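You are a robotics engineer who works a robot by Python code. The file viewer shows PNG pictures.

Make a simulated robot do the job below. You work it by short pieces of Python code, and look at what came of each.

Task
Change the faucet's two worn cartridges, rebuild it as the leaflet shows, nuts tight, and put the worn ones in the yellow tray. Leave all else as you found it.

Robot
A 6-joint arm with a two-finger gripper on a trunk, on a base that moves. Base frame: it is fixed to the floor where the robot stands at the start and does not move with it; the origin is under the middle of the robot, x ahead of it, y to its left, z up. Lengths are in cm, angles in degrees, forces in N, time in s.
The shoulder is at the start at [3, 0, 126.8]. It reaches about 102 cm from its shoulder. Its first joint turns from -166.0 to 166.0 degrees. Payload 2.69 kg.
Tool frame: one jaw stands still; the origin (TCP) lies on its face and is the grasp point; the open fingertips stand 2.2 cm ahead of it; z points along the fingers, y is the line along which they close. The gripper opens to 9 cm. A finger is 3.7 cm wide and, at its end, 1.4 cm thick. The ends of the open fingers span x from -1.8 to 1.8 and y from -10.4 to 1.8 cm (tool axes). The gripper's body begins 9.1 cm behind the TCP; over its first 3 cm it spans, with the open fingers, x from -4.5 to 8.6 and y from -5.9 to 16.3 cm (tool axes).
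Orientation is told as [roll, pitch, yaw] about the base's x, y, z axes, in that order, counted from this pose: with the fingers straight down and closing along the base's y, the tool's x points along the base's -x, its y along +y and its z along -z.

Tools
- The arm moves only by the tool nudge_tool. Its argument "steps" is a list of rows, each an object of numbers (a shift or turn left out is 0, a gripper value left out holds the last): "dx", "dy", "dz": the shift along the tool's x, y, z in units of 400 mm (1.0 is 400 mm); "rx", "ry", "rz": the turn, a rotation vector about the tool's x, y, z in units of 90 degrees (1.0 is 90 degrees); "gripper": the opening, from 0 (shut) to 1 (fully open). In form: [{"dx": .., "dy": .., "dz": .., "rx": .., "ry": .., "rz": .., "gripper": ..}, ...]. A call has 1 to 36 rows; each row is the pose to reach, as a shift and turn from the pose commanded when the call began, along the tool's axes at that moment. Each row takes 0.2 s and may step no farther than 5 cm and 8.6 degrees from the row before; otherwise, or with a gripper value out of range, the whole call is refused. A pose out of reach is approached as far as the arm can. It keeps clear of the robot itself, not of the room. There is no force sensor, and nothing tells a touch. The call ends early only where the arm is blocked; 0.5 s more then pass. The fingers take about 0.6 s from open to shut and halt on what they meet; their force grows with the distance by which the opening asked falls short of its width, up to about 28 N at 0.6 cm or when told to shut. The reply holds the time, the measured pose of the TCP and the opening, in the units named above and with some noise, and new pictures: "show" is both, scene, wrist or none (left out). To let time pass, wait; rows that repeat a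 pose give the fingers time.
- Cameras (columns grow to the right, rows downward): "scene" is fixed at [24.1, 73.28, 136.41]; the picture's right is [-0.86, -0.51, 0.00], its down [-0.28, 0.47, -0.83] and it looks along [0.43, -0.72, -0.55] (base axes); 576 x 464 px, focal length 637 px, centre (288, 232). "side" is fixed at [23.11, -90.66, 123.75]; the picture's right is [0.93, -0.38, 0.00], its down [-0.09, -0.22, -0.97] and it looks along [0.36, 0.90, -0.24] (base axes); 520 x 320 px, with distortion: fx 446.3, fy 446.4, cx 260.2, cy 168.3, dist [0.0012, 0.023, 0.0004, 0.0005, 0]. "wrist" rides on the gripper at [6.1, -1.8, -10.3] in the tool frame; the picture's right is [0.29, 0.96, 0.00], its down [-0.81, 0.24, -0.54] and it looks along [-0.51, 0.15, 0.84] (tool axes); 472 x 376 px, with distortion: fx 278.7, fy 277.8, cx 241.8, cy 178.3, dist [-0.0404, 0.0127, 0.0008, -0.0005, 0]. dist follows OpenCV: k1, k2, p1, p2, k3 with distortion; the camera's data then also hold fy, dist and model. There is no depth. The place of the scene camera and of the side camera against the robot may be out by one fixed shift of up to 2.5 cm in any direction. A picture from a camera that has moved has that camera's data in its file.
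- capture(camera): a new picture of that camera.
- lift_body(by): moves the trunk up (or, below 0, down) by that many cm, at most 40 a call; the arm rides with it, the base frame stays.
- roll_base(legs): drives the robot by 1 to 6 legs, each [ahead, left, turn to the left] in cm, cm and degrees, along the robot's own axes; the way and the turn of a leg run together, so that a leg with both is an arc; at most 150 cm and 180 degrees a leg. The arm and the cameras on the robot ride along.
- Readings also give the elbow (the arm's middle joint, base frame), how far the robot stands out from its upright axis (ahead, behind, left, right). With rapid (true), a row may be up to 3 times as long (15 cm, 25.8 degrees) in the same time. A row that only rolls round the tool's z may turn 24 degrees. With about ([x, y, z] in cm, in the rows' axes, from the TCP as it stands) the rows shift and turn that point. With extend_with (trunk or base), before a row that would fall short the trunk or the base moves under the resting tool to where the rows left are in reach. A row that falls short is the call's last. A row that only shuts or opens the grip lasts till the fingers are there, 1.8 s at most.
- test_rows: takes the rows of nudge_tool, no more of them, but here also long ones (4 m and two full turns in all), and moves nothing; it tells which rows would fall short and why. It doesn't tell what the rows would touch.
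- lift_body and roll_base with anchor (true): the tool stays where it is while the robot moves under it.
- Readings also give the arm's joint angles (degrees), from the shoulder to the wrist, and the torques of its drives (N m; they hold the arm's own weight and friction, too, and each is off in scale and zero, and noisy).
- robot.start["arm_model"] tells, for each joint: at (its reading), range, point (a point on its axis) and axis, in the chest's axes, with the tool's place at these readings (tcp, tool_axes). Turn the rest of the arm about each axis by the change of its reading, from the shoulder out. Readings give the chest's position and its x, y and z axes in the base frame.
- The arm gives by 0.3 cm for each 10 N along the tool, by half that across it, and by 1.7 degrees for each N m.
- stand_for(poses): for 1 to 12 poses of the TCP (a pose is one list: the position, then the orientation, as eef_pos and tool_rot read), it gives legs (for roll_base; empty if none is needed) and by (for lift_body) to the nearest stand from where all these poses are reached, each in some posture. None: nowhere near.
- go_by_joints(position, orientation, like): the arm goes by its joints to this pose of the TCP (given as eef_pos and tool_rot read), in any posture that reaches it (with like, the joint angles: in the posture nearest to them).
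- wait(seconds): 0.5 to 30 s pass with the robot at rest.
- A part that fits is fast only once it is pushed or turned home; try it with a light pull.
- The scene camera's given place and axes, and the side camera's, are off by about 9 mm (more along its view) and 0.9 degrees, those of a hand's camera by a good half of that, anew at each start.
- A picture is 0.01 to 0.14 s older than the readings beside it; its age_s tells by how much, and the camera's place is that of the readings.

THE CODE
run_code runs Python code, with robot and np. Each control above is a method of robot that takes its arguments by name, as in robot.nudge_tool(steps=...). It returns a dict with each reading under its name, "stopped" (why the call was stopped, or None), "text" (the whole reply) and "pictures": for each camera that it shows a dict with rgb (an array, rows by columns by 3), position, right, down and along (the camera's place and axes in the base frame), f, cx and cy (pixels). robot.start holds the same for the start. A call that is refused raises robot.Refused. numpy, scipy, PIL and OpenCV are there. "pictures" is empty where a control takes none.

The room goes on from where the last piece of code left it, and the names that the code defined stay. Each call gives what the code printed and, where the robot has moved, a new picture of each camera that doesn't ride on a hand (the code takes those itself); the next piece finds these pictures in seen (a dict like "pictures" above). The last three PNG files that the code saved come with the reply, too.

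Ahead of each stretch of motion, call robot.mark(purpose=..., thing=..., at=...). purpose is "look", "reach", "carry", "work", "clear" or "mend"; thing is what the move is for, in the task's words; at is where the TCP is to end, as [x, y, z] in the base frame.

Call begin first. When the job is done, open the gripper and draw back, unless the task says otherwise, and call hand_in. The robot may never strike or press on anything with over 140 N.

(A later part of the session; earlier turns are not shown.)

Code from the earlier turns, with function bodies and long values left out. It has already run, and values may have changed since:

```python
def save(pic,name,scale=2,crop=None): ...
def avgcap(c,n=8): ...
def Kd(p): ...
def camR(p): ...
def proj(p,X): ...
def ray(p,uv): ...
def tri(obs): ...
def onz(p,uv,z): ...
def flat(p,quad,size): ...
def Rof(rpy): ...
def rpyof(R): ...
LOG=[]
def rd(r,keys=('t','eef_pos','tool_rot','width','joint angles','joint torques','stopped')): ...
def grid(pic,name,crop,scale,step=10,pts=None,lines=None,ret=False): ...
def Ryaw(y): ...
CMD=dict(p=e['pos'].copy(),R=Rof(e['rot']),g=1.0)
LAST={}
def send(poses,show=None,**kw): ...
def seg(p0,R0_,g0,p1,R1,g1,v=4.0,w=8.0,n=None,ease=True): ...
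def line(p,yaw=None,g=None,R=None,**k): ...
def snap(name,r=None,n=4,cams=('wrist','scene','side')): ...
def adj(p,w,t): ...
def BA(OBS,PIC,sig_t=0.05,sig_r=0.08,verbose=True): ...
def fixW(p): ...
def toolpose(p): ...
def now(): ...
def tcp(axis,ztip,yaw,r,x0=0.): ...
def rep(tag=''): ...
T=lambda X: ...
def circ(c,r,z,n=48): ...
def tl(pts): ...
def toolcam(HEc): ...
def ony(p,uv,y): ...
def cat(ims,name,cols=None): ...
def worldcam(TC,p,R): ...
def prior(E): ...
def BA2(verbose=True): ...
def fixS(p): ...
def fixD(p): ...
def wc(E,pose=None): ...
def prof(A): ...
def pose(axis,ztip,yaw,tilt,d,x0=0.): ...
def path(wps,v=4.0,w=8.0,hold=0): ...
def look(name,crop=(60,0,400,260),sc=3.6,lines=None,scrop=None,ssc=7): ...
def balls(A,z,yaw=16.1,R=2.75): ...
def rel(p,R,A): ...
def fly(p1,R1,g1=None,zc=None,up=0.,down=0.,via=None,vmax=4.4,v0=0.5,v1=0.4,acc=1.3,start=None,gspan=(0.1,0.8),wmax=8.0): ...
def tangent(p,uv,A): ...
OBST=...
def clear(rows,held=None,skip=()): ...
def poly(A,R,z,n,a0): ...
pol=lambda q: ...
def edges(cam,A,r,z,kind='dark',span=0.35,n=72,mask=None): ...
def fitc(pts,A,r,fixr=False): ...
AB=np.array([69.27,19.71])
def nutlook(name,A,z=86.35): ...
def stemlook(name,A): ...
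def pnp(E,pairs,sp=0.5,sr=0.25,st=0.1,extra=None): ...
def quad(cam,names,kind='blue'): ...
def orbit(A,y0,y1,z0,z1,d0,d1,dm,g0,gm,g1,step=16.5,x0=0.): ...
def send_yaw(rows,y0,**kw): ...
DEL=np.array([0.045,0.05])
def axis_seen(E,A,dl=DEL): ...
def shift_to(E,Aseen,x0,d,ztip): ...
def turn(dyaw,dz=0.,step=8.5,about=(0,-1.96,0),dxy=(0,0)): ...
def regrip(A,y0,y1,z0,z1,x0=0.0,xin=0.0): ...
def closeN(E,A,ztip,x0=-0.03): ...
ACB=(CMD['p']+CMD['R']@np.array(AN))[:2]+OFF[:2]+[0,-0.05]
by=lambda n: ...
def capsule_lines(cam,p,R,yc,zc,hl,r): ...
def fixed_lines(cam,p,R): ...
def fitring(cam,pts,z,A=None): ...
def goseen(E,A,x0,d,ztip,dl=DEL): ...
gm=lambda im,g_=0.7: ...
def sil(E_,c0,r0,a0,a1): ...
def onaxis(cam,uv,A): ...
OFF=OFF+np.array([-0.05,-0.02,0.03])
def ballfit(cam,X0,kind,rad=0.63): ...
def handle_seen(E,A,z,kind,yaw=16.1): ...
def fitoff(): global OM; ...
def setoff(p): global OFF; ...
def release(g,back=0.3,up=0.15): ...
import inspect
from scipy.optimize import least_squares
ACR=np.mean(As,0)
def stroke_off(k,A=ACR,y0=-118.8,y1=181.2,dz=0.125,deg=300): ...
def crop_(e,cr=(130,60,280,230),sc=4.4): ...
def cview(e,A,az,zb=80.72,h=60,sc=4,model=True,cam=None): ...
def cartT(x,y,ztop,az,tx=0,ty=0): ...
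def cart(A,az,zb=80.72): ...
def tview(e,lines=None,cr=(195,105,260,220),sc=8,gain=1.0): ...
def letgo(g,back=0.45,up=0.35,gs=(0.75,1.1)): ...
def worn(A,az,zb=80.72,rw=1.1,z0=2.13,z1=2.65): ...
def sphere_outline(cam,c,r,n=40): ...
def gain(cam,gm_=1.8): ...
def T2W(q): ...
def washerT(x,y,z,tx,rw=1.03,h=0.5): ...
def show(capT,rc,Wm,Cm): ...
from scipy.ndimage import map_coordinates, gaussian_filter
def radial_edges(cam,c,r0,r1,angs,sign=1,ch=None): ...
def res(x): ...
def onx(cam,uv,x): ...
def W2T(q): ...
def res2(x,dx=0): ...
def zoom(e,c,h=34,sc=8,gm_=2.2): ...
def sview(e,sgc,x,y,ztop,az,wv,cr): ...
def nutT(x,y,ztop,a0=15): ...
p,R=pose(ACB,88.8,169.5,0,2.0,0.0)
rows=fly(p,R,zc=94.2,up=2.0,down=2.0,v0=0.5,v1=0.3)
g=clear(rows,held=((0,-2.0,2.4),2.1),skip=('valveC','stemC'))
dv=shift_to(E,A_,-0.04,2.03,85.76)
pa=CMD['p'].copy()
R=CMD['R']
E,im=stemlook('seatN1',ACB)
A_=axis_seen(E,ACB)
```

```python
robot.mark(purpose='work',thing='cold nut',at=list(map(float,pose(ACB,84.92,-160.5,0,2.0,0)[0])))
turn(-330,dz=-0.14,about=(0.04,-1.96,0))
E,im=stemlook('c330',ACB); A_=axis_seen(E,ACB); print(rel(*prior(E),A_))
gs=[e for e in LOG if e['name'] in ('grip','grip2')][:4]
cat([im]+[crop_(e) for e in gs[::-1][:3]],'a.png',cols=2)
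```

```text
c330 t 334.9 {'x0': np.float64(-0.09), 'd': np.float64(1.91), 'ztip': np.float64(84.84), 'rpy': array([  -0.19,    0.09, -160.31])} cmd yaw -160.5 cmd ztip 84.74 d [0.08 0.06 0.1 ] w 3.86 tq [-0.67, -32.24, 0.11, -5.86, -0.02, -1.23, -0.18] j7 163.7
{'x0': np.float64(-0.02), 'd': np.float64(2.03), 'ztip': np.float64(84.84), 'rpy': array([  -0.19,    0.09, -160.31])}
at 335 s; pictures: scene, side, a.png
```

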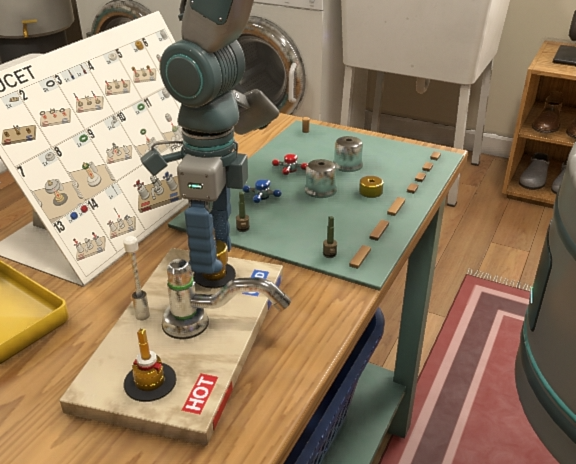

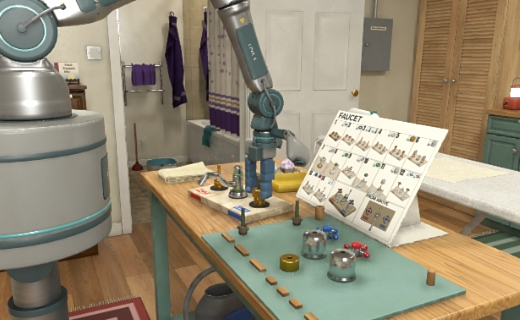

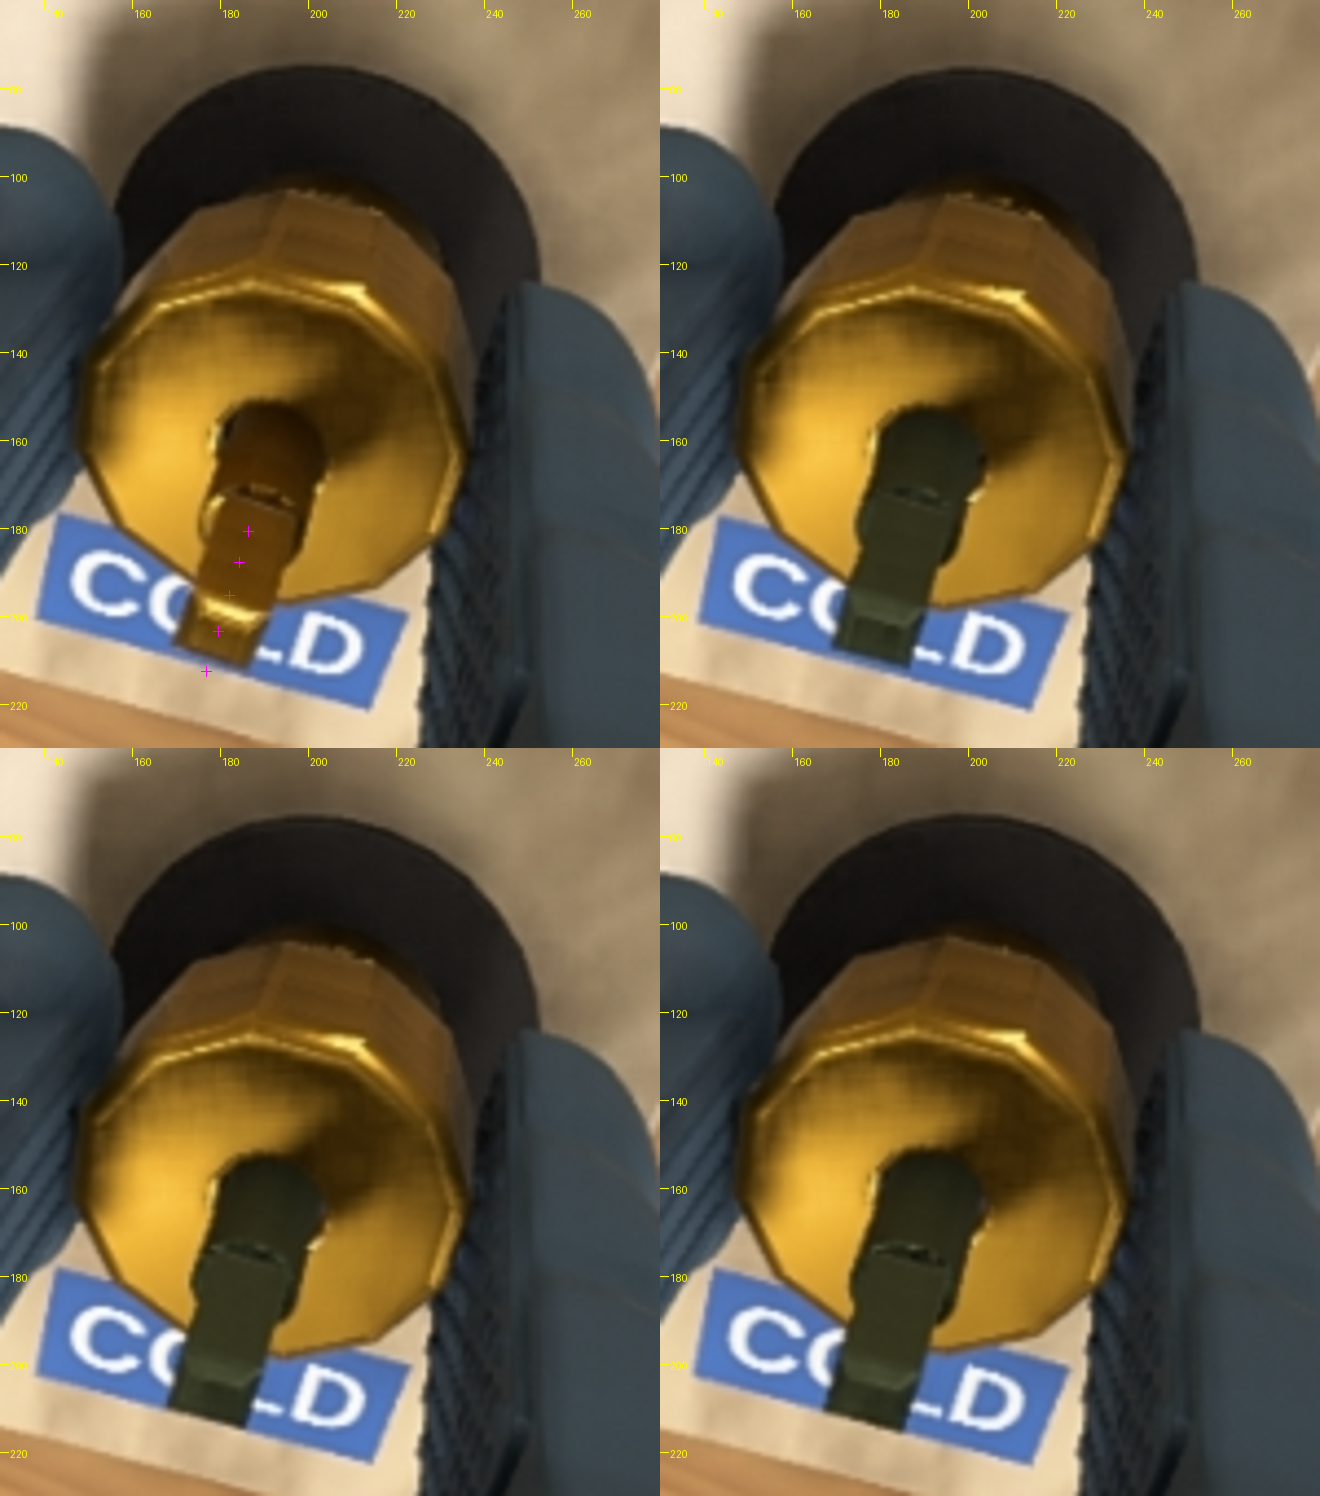

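```python
def stroke_on(z,A,y0,y1,deg,name,thing,dz=None):
    """open, swing from y1 back to y0, grip at tip height z, turn clockwise"""
    dz=-0.15*deg/360 if dz is None else dz
    robot.mark(purpose='work',thing=thing,at=list(map(float,pose(A,z+dz,y0-deg,0,2.0,0)[0])))
    regrip(A,y1,y0,z,z,x0=0.0,xin=0.0)
    E=snap('regrip_'+name)
    E,im0,ab=closeN(E,A,z)
    assert 3.8<E['width']<4.02, E['width']
    turn(-deg,dz=dz,about=ab)
    E,im1=stemlook(name,A); print(rel(*prior(E),axis_seen(E,A)))
    return E,im0,im1
E,i0,i1=stroke_on(84.88,ACB,169.5,-160.5,330,'c660','cold nut')
E,i2,i3=stroke_on(84.75,ACB,169.5,-160.5,330,'c990','cold nut')
cat([i0,i1,i2,i3],'a.png',cols=2)
```

```text
seen {'x0': np.float64(0.12), 'd': np.float64(2.39), 'ztip': np.float64(84.88), 'rpy': array([  0.12,  -0.3 , 169.72])} [0.21 0.31 0.  ]
grip t 342.5 {'x0': np.float64(-0.18), 'd': np.float64(1.88), 'ztip': np.float64(84.76), 'rpy': array([  0.02,  -0.18, 169.71])} cmd yaw 169.5 cmd ztip 84.88 d [ 0.05  0.02 -0.12] w 3.91 tq [-1.79, -33.99, -0.36, -6.11, 0.2, -0.65, -0.22] j7 -165.8
{'x0': np.float64(-0.16), 'd': np.float64(2.04), 'ztip': np.float64(84.76), 'rpy': array([  0.02,  -0.18, 169.71])}
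c660 t 351.0 {'x0': np.float64(-0.12), 'd': np.float64(1.9), 'ztip': np.float64(84.75), 'rpy': array([  -0.05,    0.06, -160.83])} cmd yaw -160.5 cmd ztip 84.74 d [-0.07  0.02  0.  ] w 3.84 tq [-1.67, -33.48, -0.25, -5.37, -0.03, -0.25, -0.15] j7 164.5
{'x0': np.float64(-0.19), 'd': np.float64(2.03), 'ztip': np.float64(84.75), 'rpy': array([  -0.05,    0.06, -160.83])}
seen {'x0': np.float64(-0.03), 'd': np.float64(2.41), 'ztip': np.float64(84.74), 'rpy': array([  0.22,   0.09, 169.75])} [0.06 0.35 0.01]
grip t 358.4 {'x0': np.float64(-0.05), 'd': np.float64(1.98), 'ztip': np.float64(84.75), 'rpy': array([  0.3 ,   0.11, 169.58])} cmd yaw 169.5 cmd ztip 84.76 d [ 0.03 -0.09 -0.  ] w 3.93 tq [-1.06, -33.56, -0.32, -4.63, -0.05, -0.15, -0.27] j7 -164.6
{'x0': np.float64(0.03), 'd': np.float64(2.05), 'ztip': np.float64(84.75), 'rpy': array([  0.3 ,   0.11, 169.58])}
c990 t 367.0 {'x0': np.float64(0.02), 'd': np.float64(1.93), 'ztip': np.float64(84.64), 'rpy': array([  -0.11,   -0.07, -160.82])} cmd yaw -160.5 cmd ztip 84.62 d [-0.05 -0.01  0.02] w 3.93 tq [0.32, -34.66, -0.58, -7.06, -0.32, -0.56, -0.18] j7 164.4
{'x0': np.float64(0.02), 'd': np.float64(2.05), 'ztip': np.float64(84.64), 'rpy': array([  -0.11,   -0.07, -160.82])}
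at 367 s; pictures: scene, side, a.png
```

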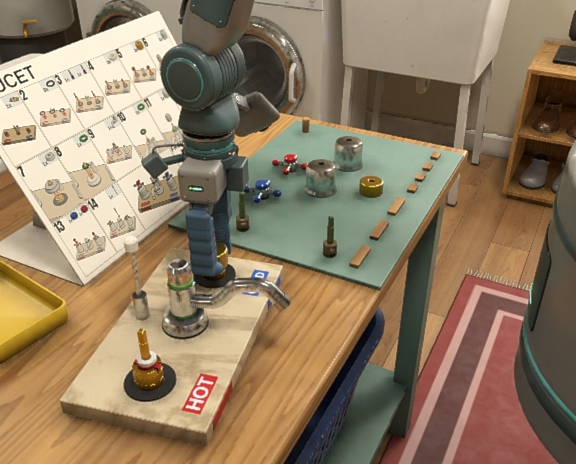

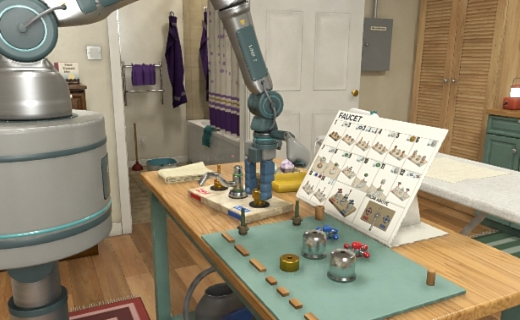

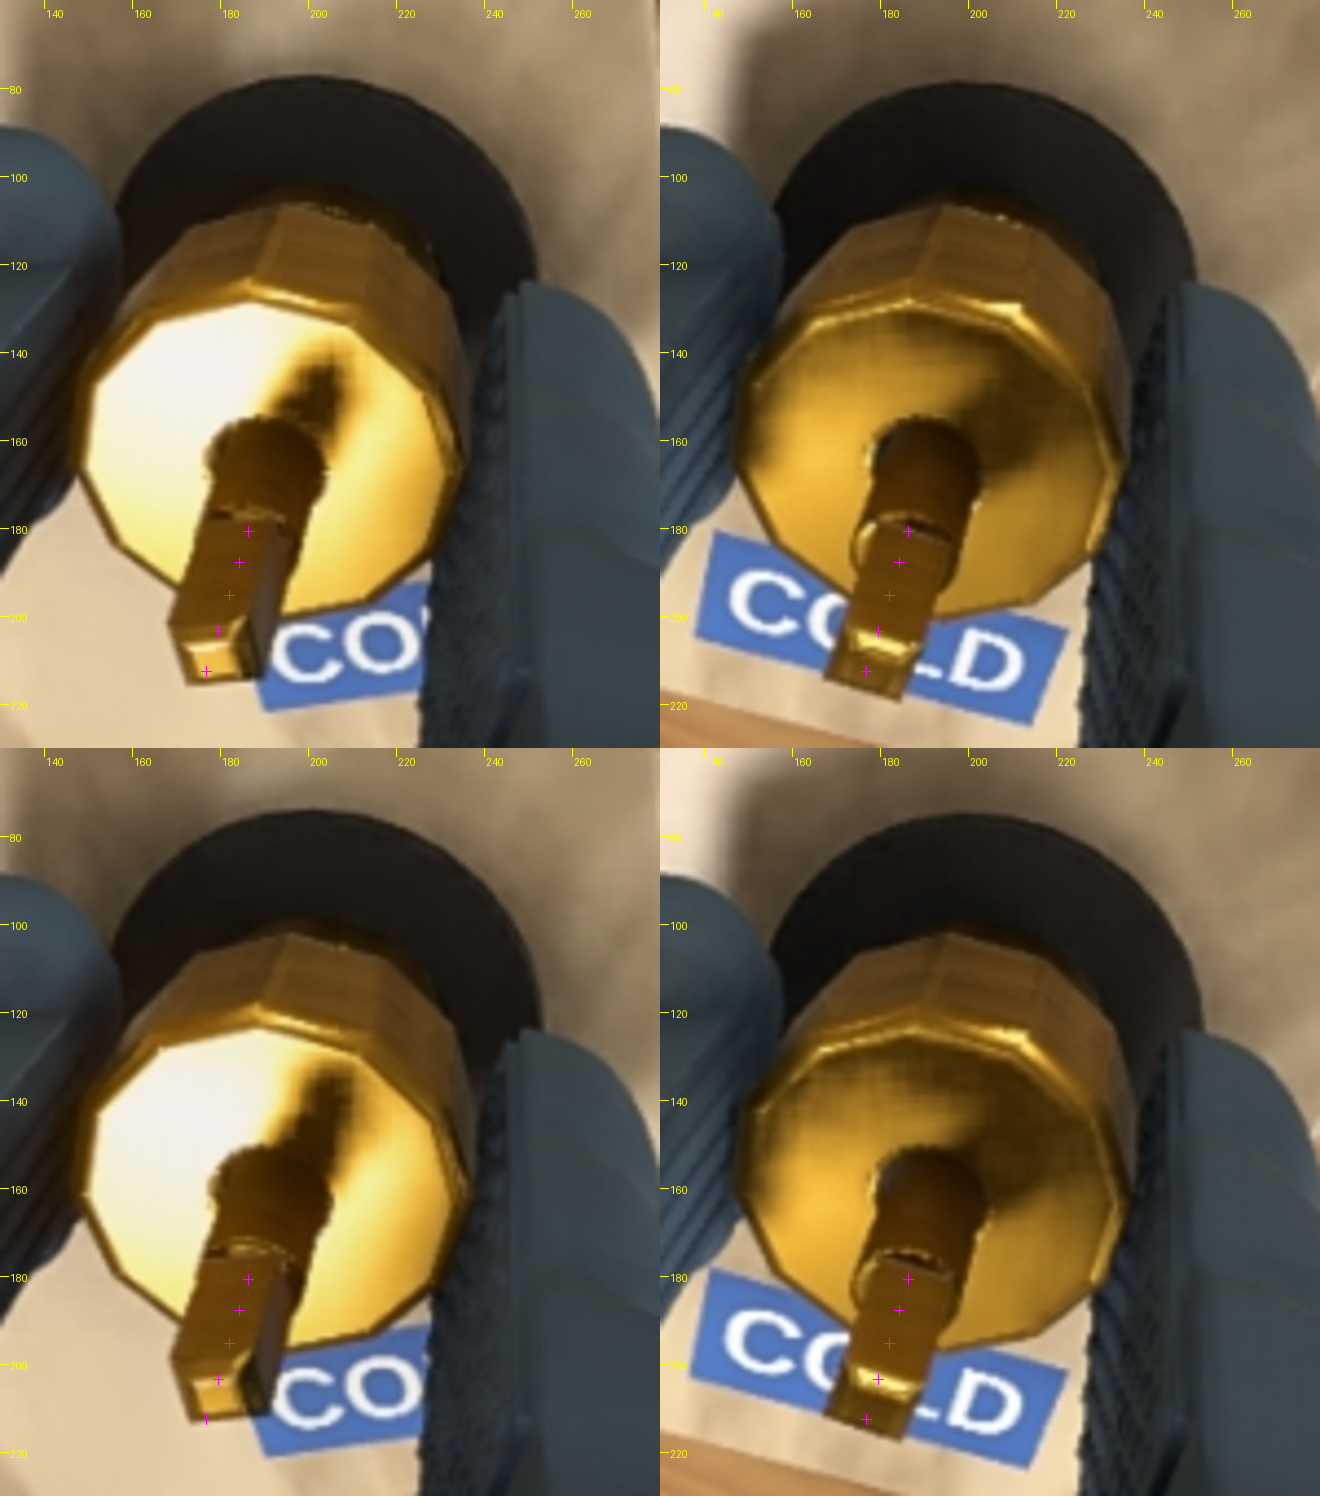

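```python
E,i0,i1=stroke_on(84.62,ACB,169.5,-160.5,330,'c1320','cold nut')
cat([i0,i1,crop_(by('n318')),crop_(by('grip2'))],'a.png',cols=2)
```

```text
seen {'x0': np.float64(0.14), 'd': np.float64(2.38), 'ztip': np.float64(84.59), 'rpy': array([ -0.05,   0.02, 169.77])} [0.23 0.29 0.02]
grip t 375.1 {'x0': np.float64(0.0), 'd': np.float64(2.02), 'ztip': np.float64(84.57), 'rpy': array([  0.  ,   0.01, 169.72])} cmd yaw 169.5 cmd ztip 84.64 d [-0.18 -0.07 -0.07] w 3.94 tq [-1.49, -33.7, -0.29, -6.81, 0.15, -0.57, -0.2] j7 -165.8
{'x0': np.float64(0.02), 'd': np.float64(2.04), 'ztip': np.float64(84.57), 'rpy': array([  0.  ,   0.01, 169.72])}
c1320 t 383.7 {'x0': np.float64(-0.06), 'd': np.float64(2.0), 'ztip': np.float64(84.46), 'rpy': array([  -0.09,   -0.18, -160.14])} cmd yaw -160.5 cmd ztip 84.5 d [-0.09  0.02 -0.04] w 3.89 tq [-1.45, -35.87, 0.24, -8.23, -0.08, -1.25, -0.09] j7 163.8
{'x0': np.float64(0.01), 'd': np.float64(2.03), 'ztip': np.float64(84.46), 'rpy': array([  -0.09,   -0.18, -160.14])}
at 384 s; pictures: scene, side, a.png
```

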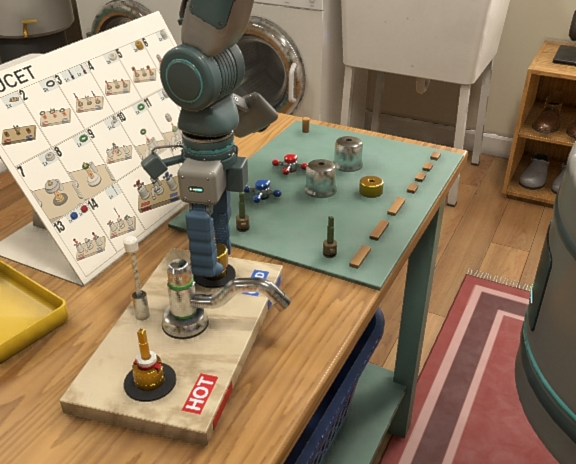

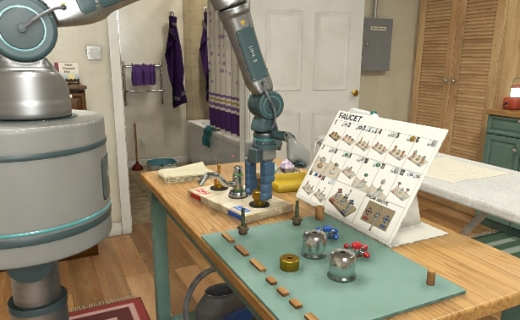

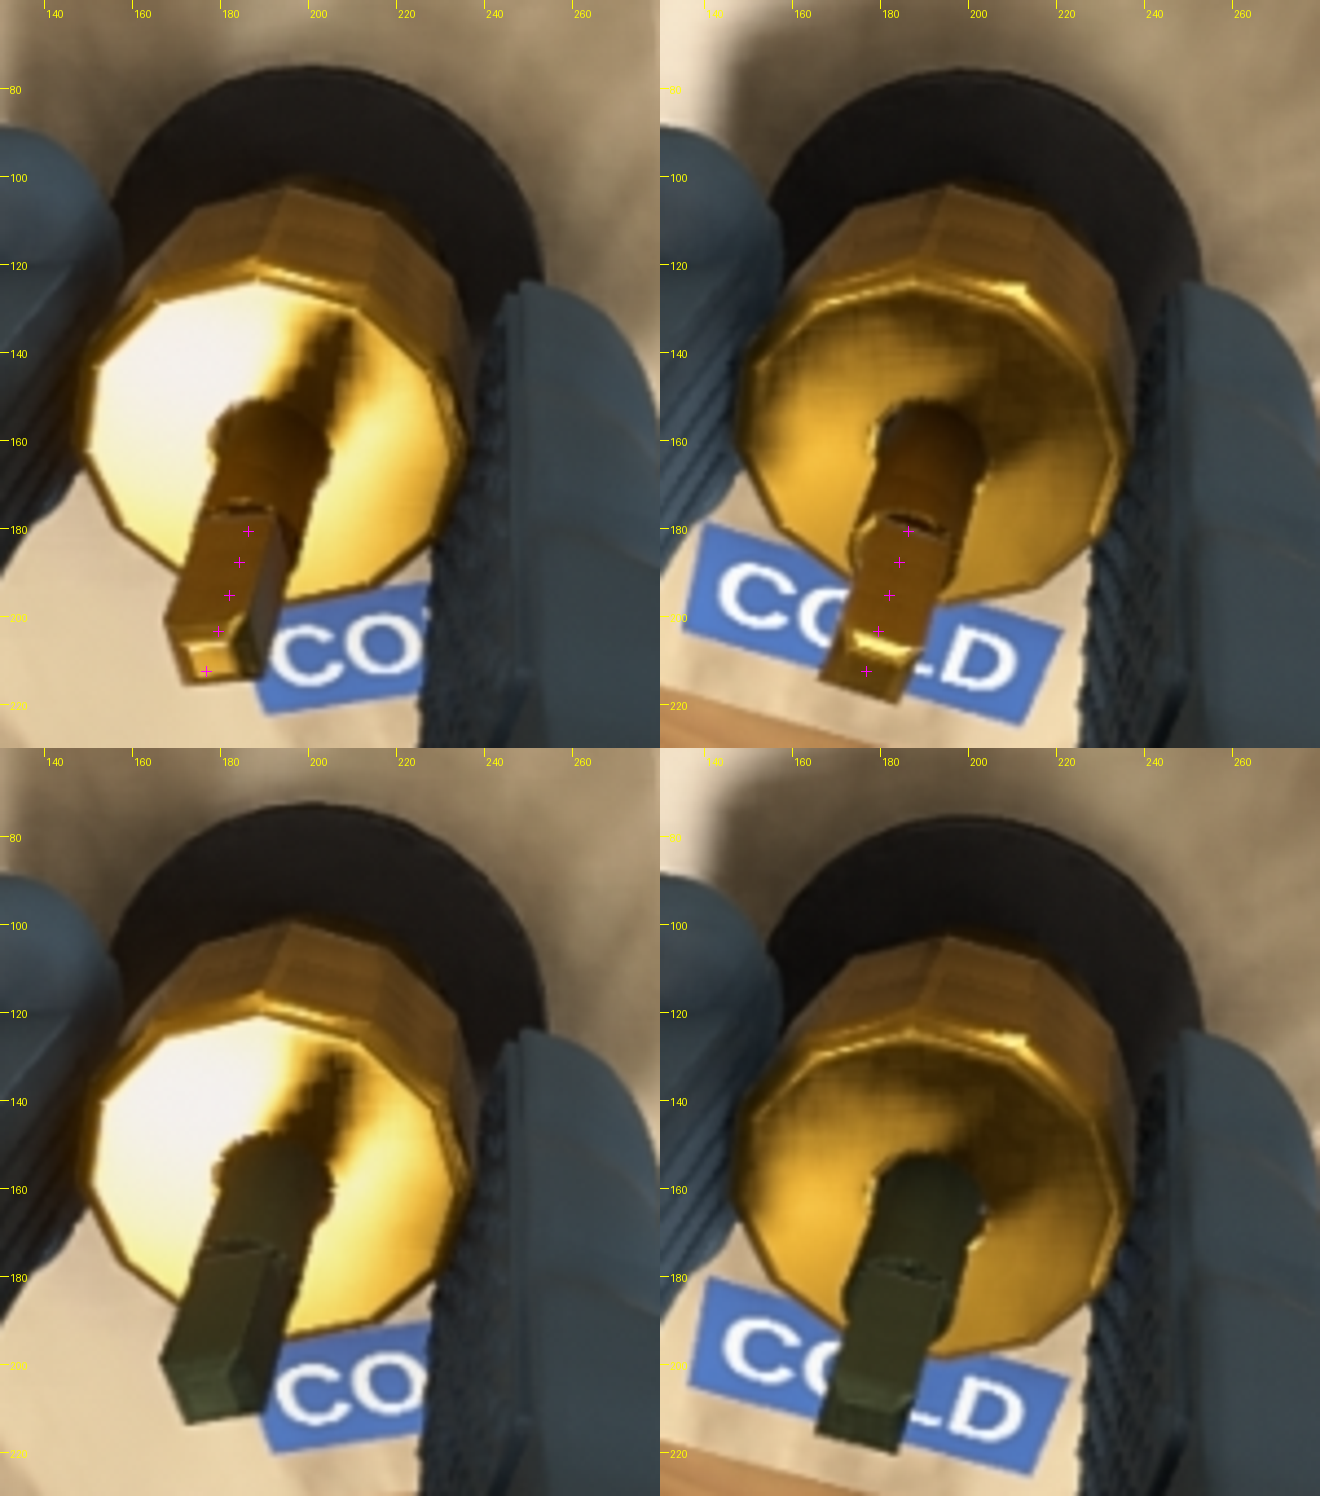

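```python
def rd(): 
    r=LAST['r']; return dict(cmd=round(rpyof(CMD['R'])[2],1),yaw=r['tool_rot'][2],w=r['width'],tq=r['joint torques'])
def feel(total,ab,step=25.5,lim=0.3):
    done=0
    while done<total-1:
        d_=min(step,total-done); turn(-d_,dz=-0.15*d_/360,about=ab); done+=d_; q=rd(); print(done,q)
        if abs(q['tq'][-1]+0.19)>lim or q['w']>3.98 or LAST['r']['stopped']: break
    return done
E,i0,i1=stroke_on(84.5,ACB,169.5,-160.5,110,'c1430','cold nut')
ab=(float(rel(*prior(by('grip')),axis_seen(by('grip'),ACB))['x0'])+0.06,-1.96,0); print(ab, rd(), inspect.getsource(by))
cat([i0,i1],'a.png',cols=2)
```

```text
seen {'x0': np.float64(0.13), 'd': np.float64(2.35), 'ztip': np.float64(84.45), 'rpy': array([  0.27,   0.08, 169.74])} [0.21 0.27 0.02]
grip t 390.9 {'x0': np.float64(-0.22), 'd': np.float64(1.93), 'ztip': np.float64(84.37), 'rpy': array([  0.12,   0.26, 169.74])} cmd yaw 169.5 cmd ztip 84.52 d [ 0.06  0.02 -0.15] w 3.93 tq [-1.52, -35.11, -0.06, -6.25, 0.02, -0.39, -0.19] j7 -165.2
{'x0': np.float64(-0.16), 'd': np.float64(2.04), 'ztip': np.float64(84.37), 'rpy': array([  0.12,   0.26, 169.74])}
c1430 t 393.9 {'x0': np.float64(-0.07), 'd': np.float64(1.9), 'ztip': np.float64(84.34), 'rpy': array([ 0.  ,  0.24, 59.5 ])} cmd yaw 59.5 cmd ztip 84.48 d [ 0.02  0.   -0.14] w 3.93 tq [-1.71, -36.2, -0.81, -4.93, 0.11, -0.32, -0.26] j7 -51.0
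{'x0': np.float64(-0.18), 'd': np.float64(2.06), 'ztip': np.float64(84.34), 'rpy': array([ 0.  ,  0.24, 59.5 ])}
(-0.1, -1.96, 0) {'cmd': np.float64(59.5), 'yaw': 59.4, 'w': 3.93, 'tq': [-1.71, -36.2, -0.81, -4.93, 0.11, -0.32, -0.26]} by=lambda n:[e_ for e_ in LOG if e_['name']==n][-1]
at 394 s; pictures: scene, side, a.png
```

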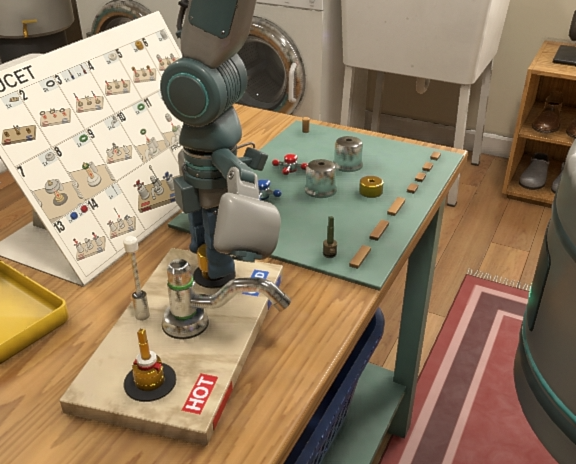

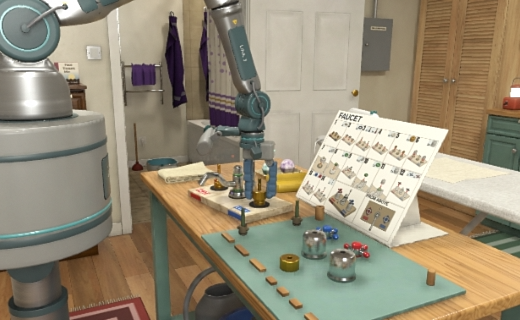

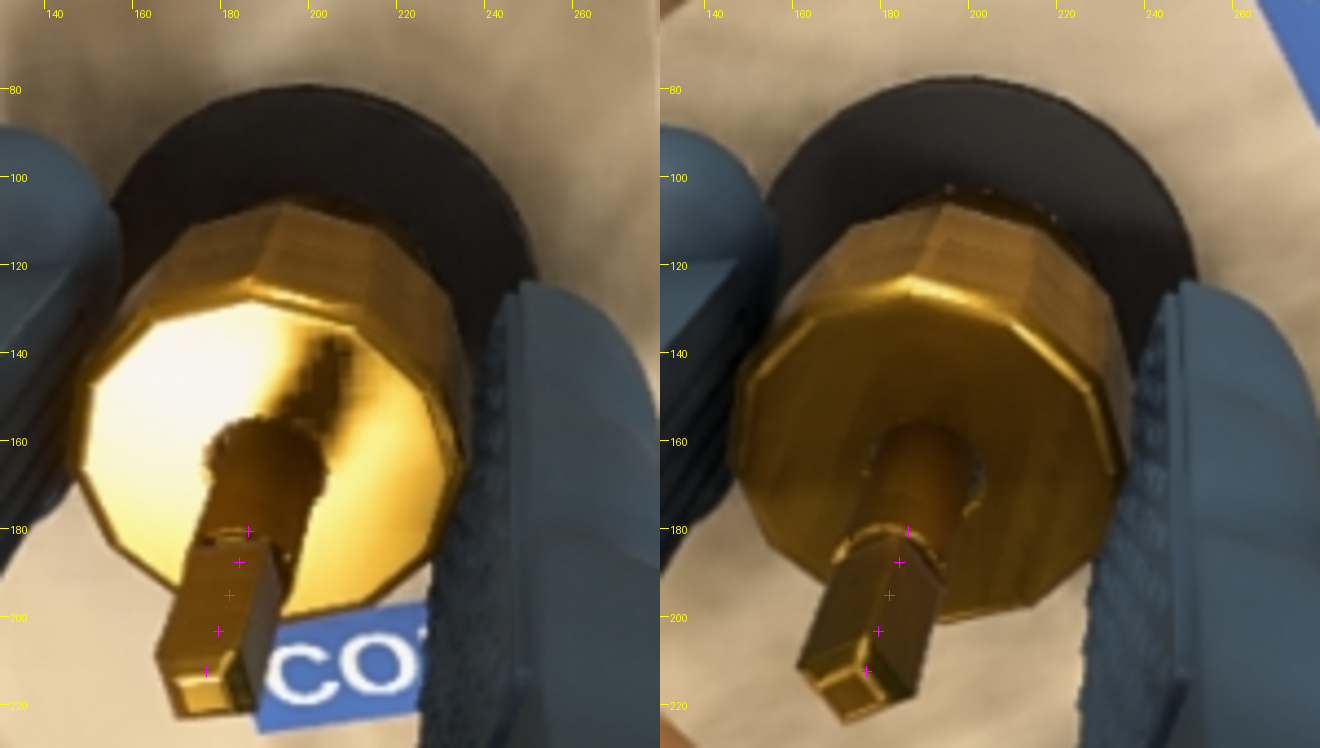

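```python
done=feel(153,ab,step=25.5,lim=0.22)
E,i1=stemlook('cfeel',ACB); print(rel(*prior(E),axis_seen(E,ACB)))
cat([crop_(by('c1430')),i1],'a.png',cols=2)
```

```text
25.5 {'cmd': np.float64(34.0), 'yaw': 34.4, 'w': 3.93, 'tq': [-2.05, -37.79, 0.01, -6.45, 0.45, -0.5, 0.02]}
51.0 {'cmd': np.float64(8.5), 'yaw': 8.5, 'w': 3.96, 'tq': [-1.2, -37.21, 0.08, -6.03, 0.28, -0.53, -0.31]}
76.5 {'cmd': np.float64(-17.0), 'yaw': -16.4, 'w': 4.03, 'tq': [0.21, -34.88, -0.37, -5.65, 0.19, -0.92, -0.2]}
cfeel t 396.9 {'x0': np.float64(-0.03), 'd': np.float64(2.01), 'ztip': np.float64(84.49), 'rpy': array([ -0.07,   0.04, -16.28])} cmd yaw -17.0 cmd ztip 84.45 d [0.   0.04 0.04] w 4.03 tq [0.21, -34.88, -0.37, -5.65, 0.19, -0.92, -0.2] j7 24.3
{'x0': np.float64(-0.11), 'd': np.float64(2.13), 'ztip': np.float64(84.49), 'rpy': array([ -0.07,   0.04, -16.28])}
at 397 s; pictures: scene, side, a.png
```

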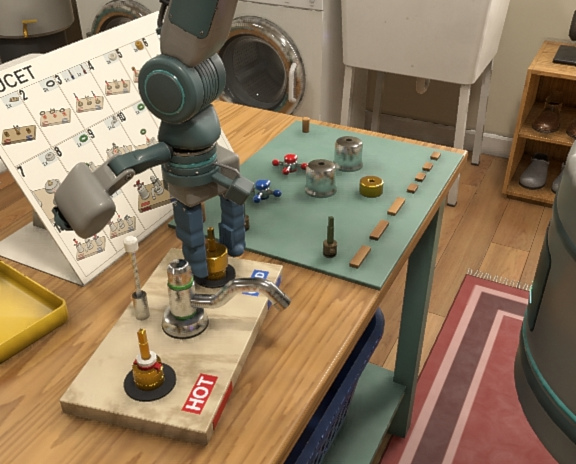

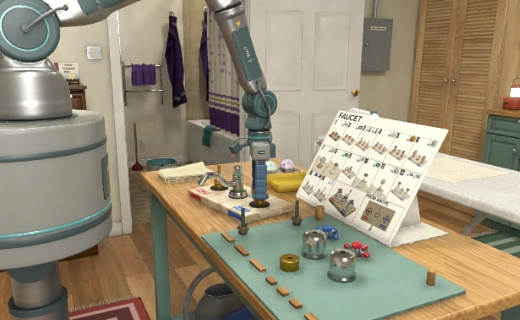

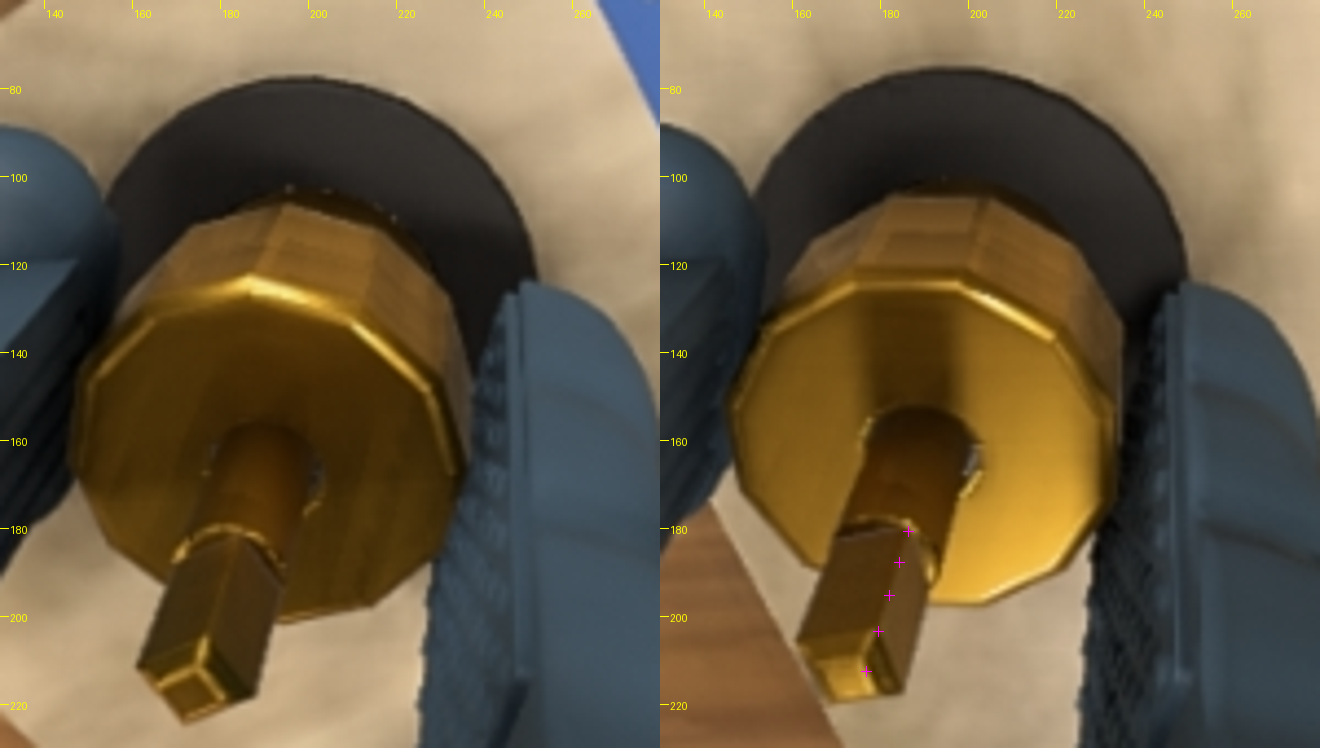

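```python
def nutangle(e,A,ztop=86.5,zb=None,show=False):
    """azimuth of the nut's flats (mod 30), from its lower outline against the dark gasket and its top face"""
    w=wc(e); A_=axis_seen(e,A); g=w['rgb'].astype(float)@np.array([1,0.3,-1.0])
    best=[]
    yaw=rpyof(prior(e)[1])[2]
    az=np.radians(yaw+180+np.arange(-50,51,1.0)); rr=np.arange(1.7,2.4,0.01); out=[]
    z=ztop-2.2
    for a in az:
        uv=proj(w,np.c_[A_[0]+rr*np.cos(a),A_[1]+rr*np.sin(a),np.full(len(rr),z)])
        pr=map_coordinates(g,[uv[:,1]-0.5,uv[:,0]-0.5],order=3); d=-np.gradient(gaussian_filter(pr,3)); out.append(rr[np.argmax(d)])
    out=np.array(out); Am=np.c_[np.ones(len(az)),np.cos(az),np.sin(az),np.cos(12*az),np.sin(12*az)]
    c=least_squares(lambda c:Am@c-out,[2,0,0,0,0],loss='soft_l1',f_scale=0.02).x
    corner=np.degrees(np.arctan2(c[4],c[3]))/12
    return round((corner+15+15)%30-15,1), round(float(np.hypot(c[3],c[4])),3), round(float(np.std(Am@c-out)),3), round(yaw,1)
E['wrist']['rgb']=avgcap('wrist',16)['rgb']
for nm in ('aboveN','gripN','n8','n30','preNR','c1320','c1430','cfeel'):
    print(nm,nutangle(by(nm),ACR if nm=='preNR' else ACB,86.5+(0.06 if nm=='c1320' else 0)))
```

```text
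aboveN (np.float64(1.4), 0.024, 0.009, np.float64(-145.9))
gripN (np.float64(2.3), 0.031, 0.01, np.float64(-148.3))
n8 (np.float64(9.7), 0.031, 0.01, np.float64(-140.6))
n30 (np.float64(1.6), 0.029, 0.011, np.float64(-118.4))
preNR (np.float64(2.7), 0.029, 0.009, np.float64(-119.0))
c1320 (np.float64(-8.7), 0.031, 0.008, np.float64(-160.1))
c1430 (np.float64(-0.3), 0.022, 0.009, np.float64(59.5))
cfeel (np.float64(-1.1), 0.029, 0.008, np.float64(-16.3))
at 397 s; pictures: none, as the robot has not moved
```

```python
turn(-19,dz=0,about=ab,step=5); print(rd())
E,i1=stemlook('ctight',ACB); print(rel(*prior(E),axis_seen(E,ACB)), nutangle(E,ACB))
cat([crop_(by('gripN')),i1],'a.png',cols=2)
```

```text
{'cmd': np.float64(-36.0), 'yaw': -34.9, 'w': 3.97, 'tq': [-0.75, -35.57, -0.28, -6.63, 0.38, -0.85, 0.18]}
ctight t 398.1 {'x0': np.float64(-0.12), 'd': np.float64(1.94), 'ztip': np.float64(84.42), 'rpy': array([ -0.27,   0.06, -34.94])} cmd yaw -36.0 cmd ztip 84.45 d [-0.11  0.03 -0.03] w 3.97 tq [-0.75, -35.57, -0.28, -6.63, 0.38, -0.85, 0.18] j7 43.1
{'x0': np.float64(-0.16), 'd': np.float64(2.09), 'ztip': np.float64(84.42), 'rpy': array([ -0.27,   0.06, -34.94])} (np.float64(0.5), 0.025, 0.009, np.float64(-34.9))
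at 398 s; pictures: scene, side, a.png
```

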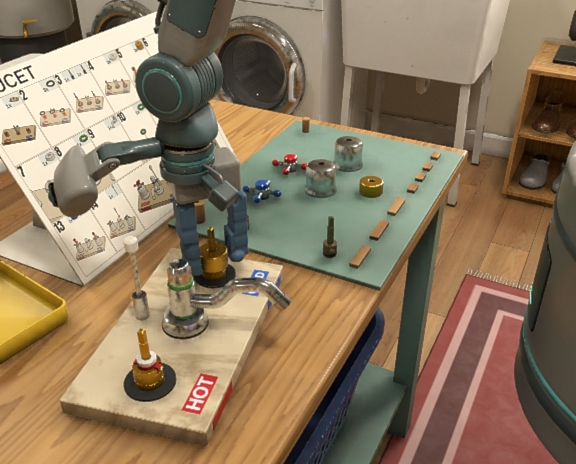

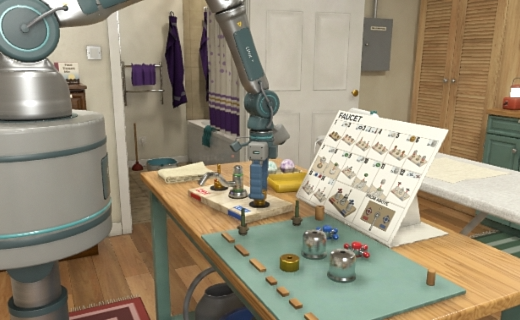

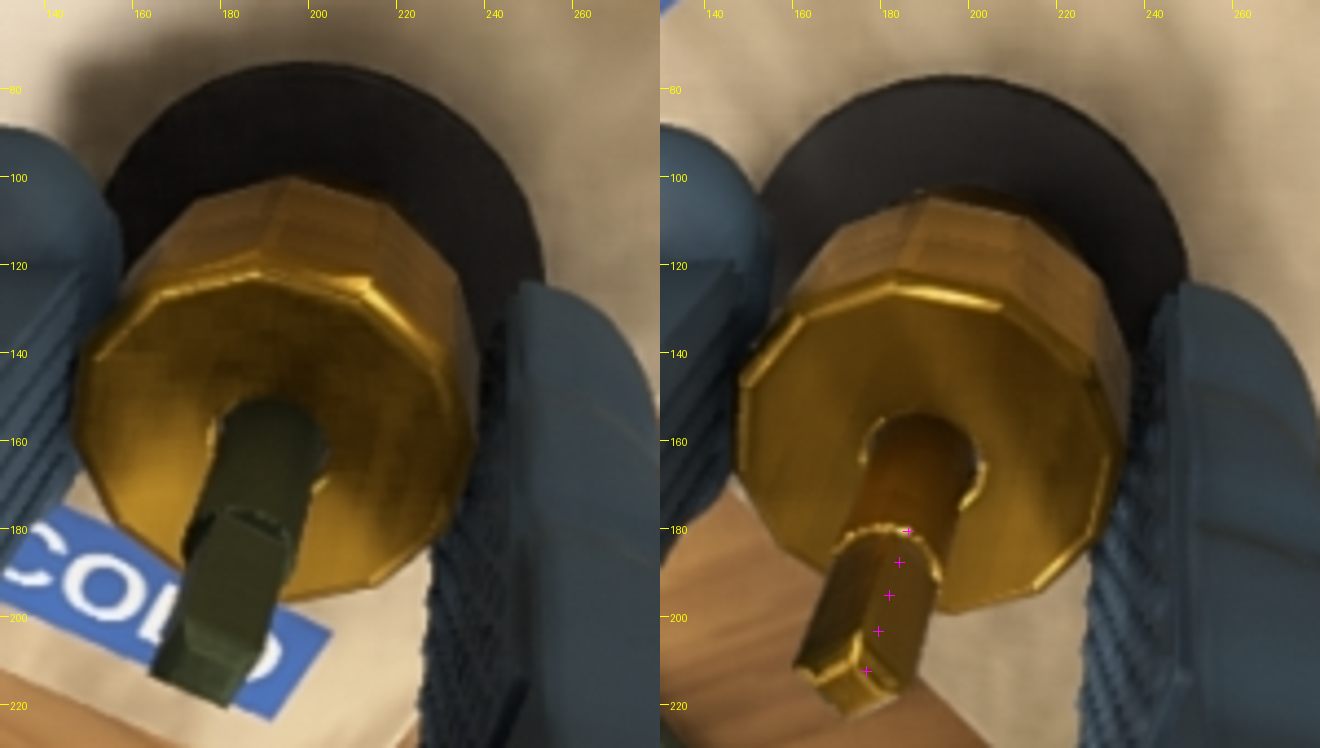

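```python
pa=CMD['p'].copy(); R=CMD['R']; y=R[:,1]
rows=[(pa,R,4.4/9),(pa+y*0.4+[0,0,0.15],R,4.9/9)]
OBST['nutC']=(ACB[0],ACB[1],2.1,86.5)
e=by('N2down'); p_,R_=prior(e); N2=(p_+R_@np.array([0.0,-1.98,0]))[:2]; print(N2)
setoff(N2); p,R=pose(N2,81.08,61.2,0,2.45,0.0)
rows+=fly(p,R,g1=4.95,zc=94.0,up=5.6,down=3.0,start=rows[-1],v0=0.5,v1=0.3,via=[(65,0,94)])
g=clear(rows,skip=('valveC','stemC','nutC','N2'))
if g>0.9:
    robot.mark(purpose='clear',thing='cold nut',at=list(map(float,rows[6][0]+OFF)))
    send(rows[:2])
    robot.mark(purpose='reach',thing='hot nut',at=list(map(float,p)))
    send(rows[2:])
    E=look('preN2',crop=(110,80,290,230),sc=5,lines=[poly(N2,2.0,82.97,12,16.2),circ(N2,0.58,82.97)]); print(rel(*prior(E),N2),E['q'])
    s=fixS(avgcap('scene',24)); s0=fixS(by('B1down')['scene']); cr=(182,218,242,292)
    cat([grid(s0,None,cr,11,10,ret=True),grid(s,None,cr,11,10,ret=True)],'b.png',cols=2)
```

```text
[ 61.92 -15.01]
rows 23 gaps {'knob': 2.0, 'B1': 2.1, 'B2': 1.8}
preN2 t 404.9 tool [ 59.69 -13.7   83.05] [-0.23 -0.15 61.26] cmd+off [ 59.77 -13.83  83.28] [ 0.   0.  61.2] d [-0.08  0.13 -0.23] w 4.87 tq [-0.73, -34.47, -0.63, -4.95, -0.01, -0.12, -0.22]
{'x0': np.float64(0.08), 'd': np.float64(2.57), 'ztip': np.float64(80.85), 'rpy': array([-0.23, -0.15, 61.26])} [32.4, 62.9, 0.0, 101.7, 0.6, 15.0, -94.3]
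at 405 s; pictures: scene, side, a.png, b.png
```

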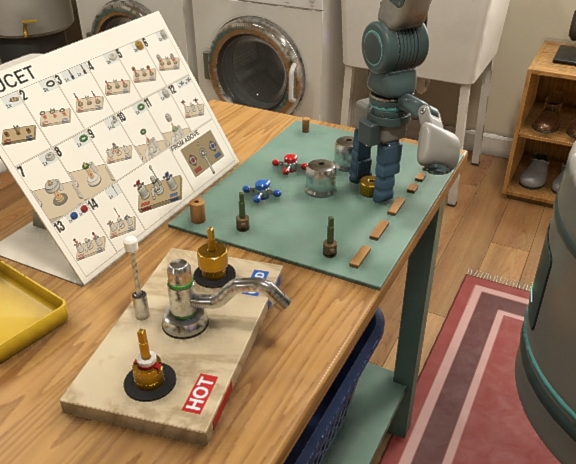

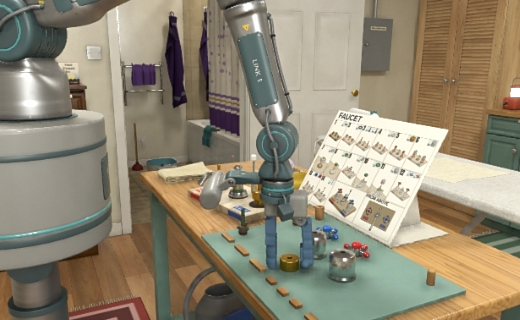

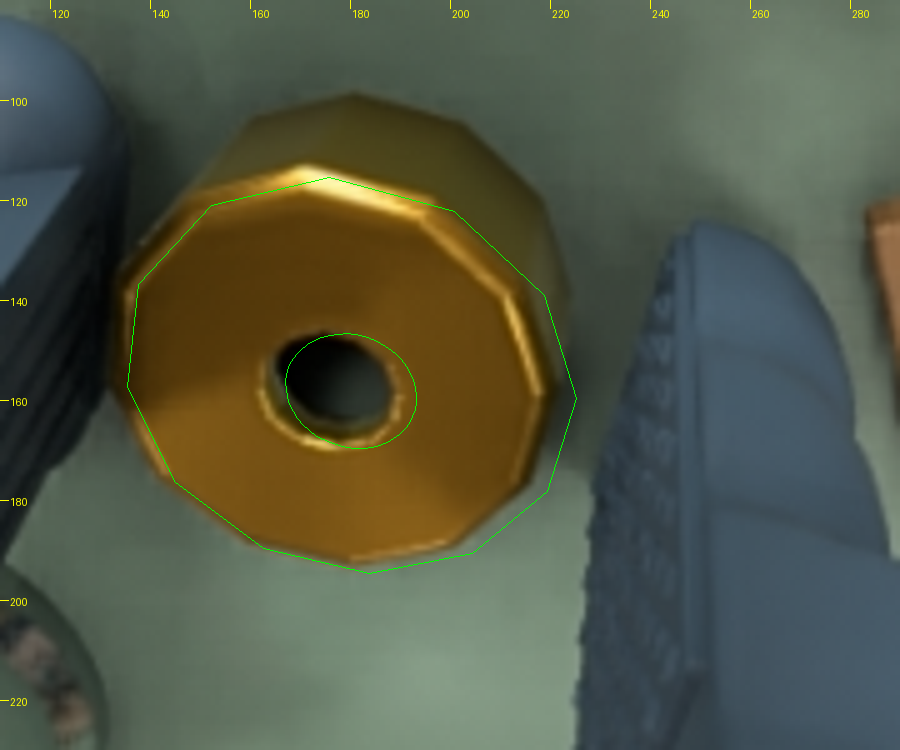

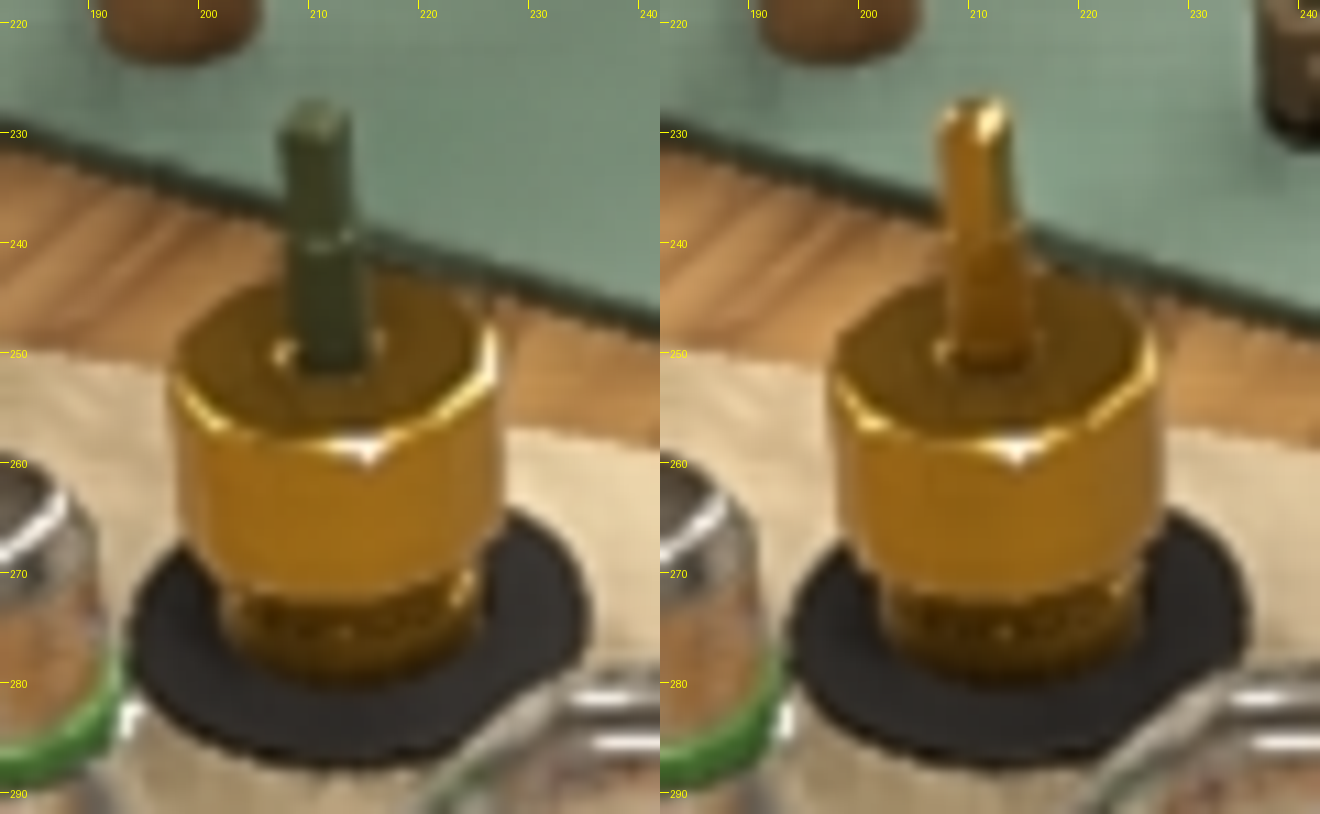

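```python
def vedge(im,cols,v0,v1,sign,ch=(1,0.5,0)):
    g=im.astype(float)@np.array(ch); out=[]
    for c in cols:
        pr=g[v0:v1,c]; d=np.clip(sign*np.diff(pr),0,None); k=np.argmax(d); lo,hi=max(k-1,0),min(k+2,len(d)); out.append(v0+1+np.sum(np.arange(lo,hi)*d[lo:hi])/np.sum(d[lo:hi]))
    return np.array(out)
def coldh(im):
    c=range(204,222); return [vedge(im,c,267,276,-1).mean(), vedge(im,range(204,216),283,291,1).mean(), vedge(im,range(203,213),253,260,1).mean(), vedge(im,range(218,224),240,251,-1).mean()]
print('first',np.round(coldh(s0['rgb']),2)); print('now  ',np.round(coldh(s['rgb']),2))
for i in range(3): print('     ',np.round(coldh(avgcap('scene',4)['rgb']),2))
print('px per cm',proj(s,[AB[0],AB[1],84])[0]-proj(s,[AB[0],AB[1],85])[0])
```

```text
first [272.3  288.02 257.44 241.29]
now   [272.23 288.   257.44 241.32]
      [272.23 288.   257.45 241.32]
      [272.22 288.   257.45 241.32]
      [272.23 288.   257.44 241.32]
px per cm [0.48 5.99]
at 405 s; pictures: none, as the robot has not moved
```

```python
w=wc(E); A_=onz(w,(176.0,157.3),82.97)[:2]; print(rel(*prior(E),A_))
dv=shift_to(E,A_,0.0,2.08,80.9); dv[2]=0; print(dv); pa=CMD['p'].copy(); R=CMD['R']
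send([(pa+dv*0.65,R,4.55/9),(pa+dv,R,4.2/9),(pa+dv,R,2.8/9),(pa+dv,R,2.8/9)])
E=look('gripN2',crop=(110,80,290,230),sc=5)
cat([tview(E,nutT(0,-2.04,0.1),cr=(135,90,250,210),sc=6),tview(by('gripN1'),nutT(-0.01,-2.04,0.1),cr=(135,90,250,210),sc=6)],'a.png',cols=2)
```

```text
{'x0': np.float64(0.08), 'd': np.float64(2.77), 'ztip': np.float64(80.85), 'rpy': array([-0.23, -0.15, 61.26])}
[ 0.57 -0.4   0.  ]
gripN2 t 406.2 tool [ 60.36 -14.04  83.17] [ 0.01 -0.1  61.26] cmd+off [ 60.34 -14.23  83.28] [ 0.   0.  61.2] d [ 0.01  0.19 -0.11] w 3.86 tq [-0.54, -33.75, -0.18, -5.3, -0.07, -0.58, -0.29]
at 406 s; pictures: scene, side, b.png, a.png
```

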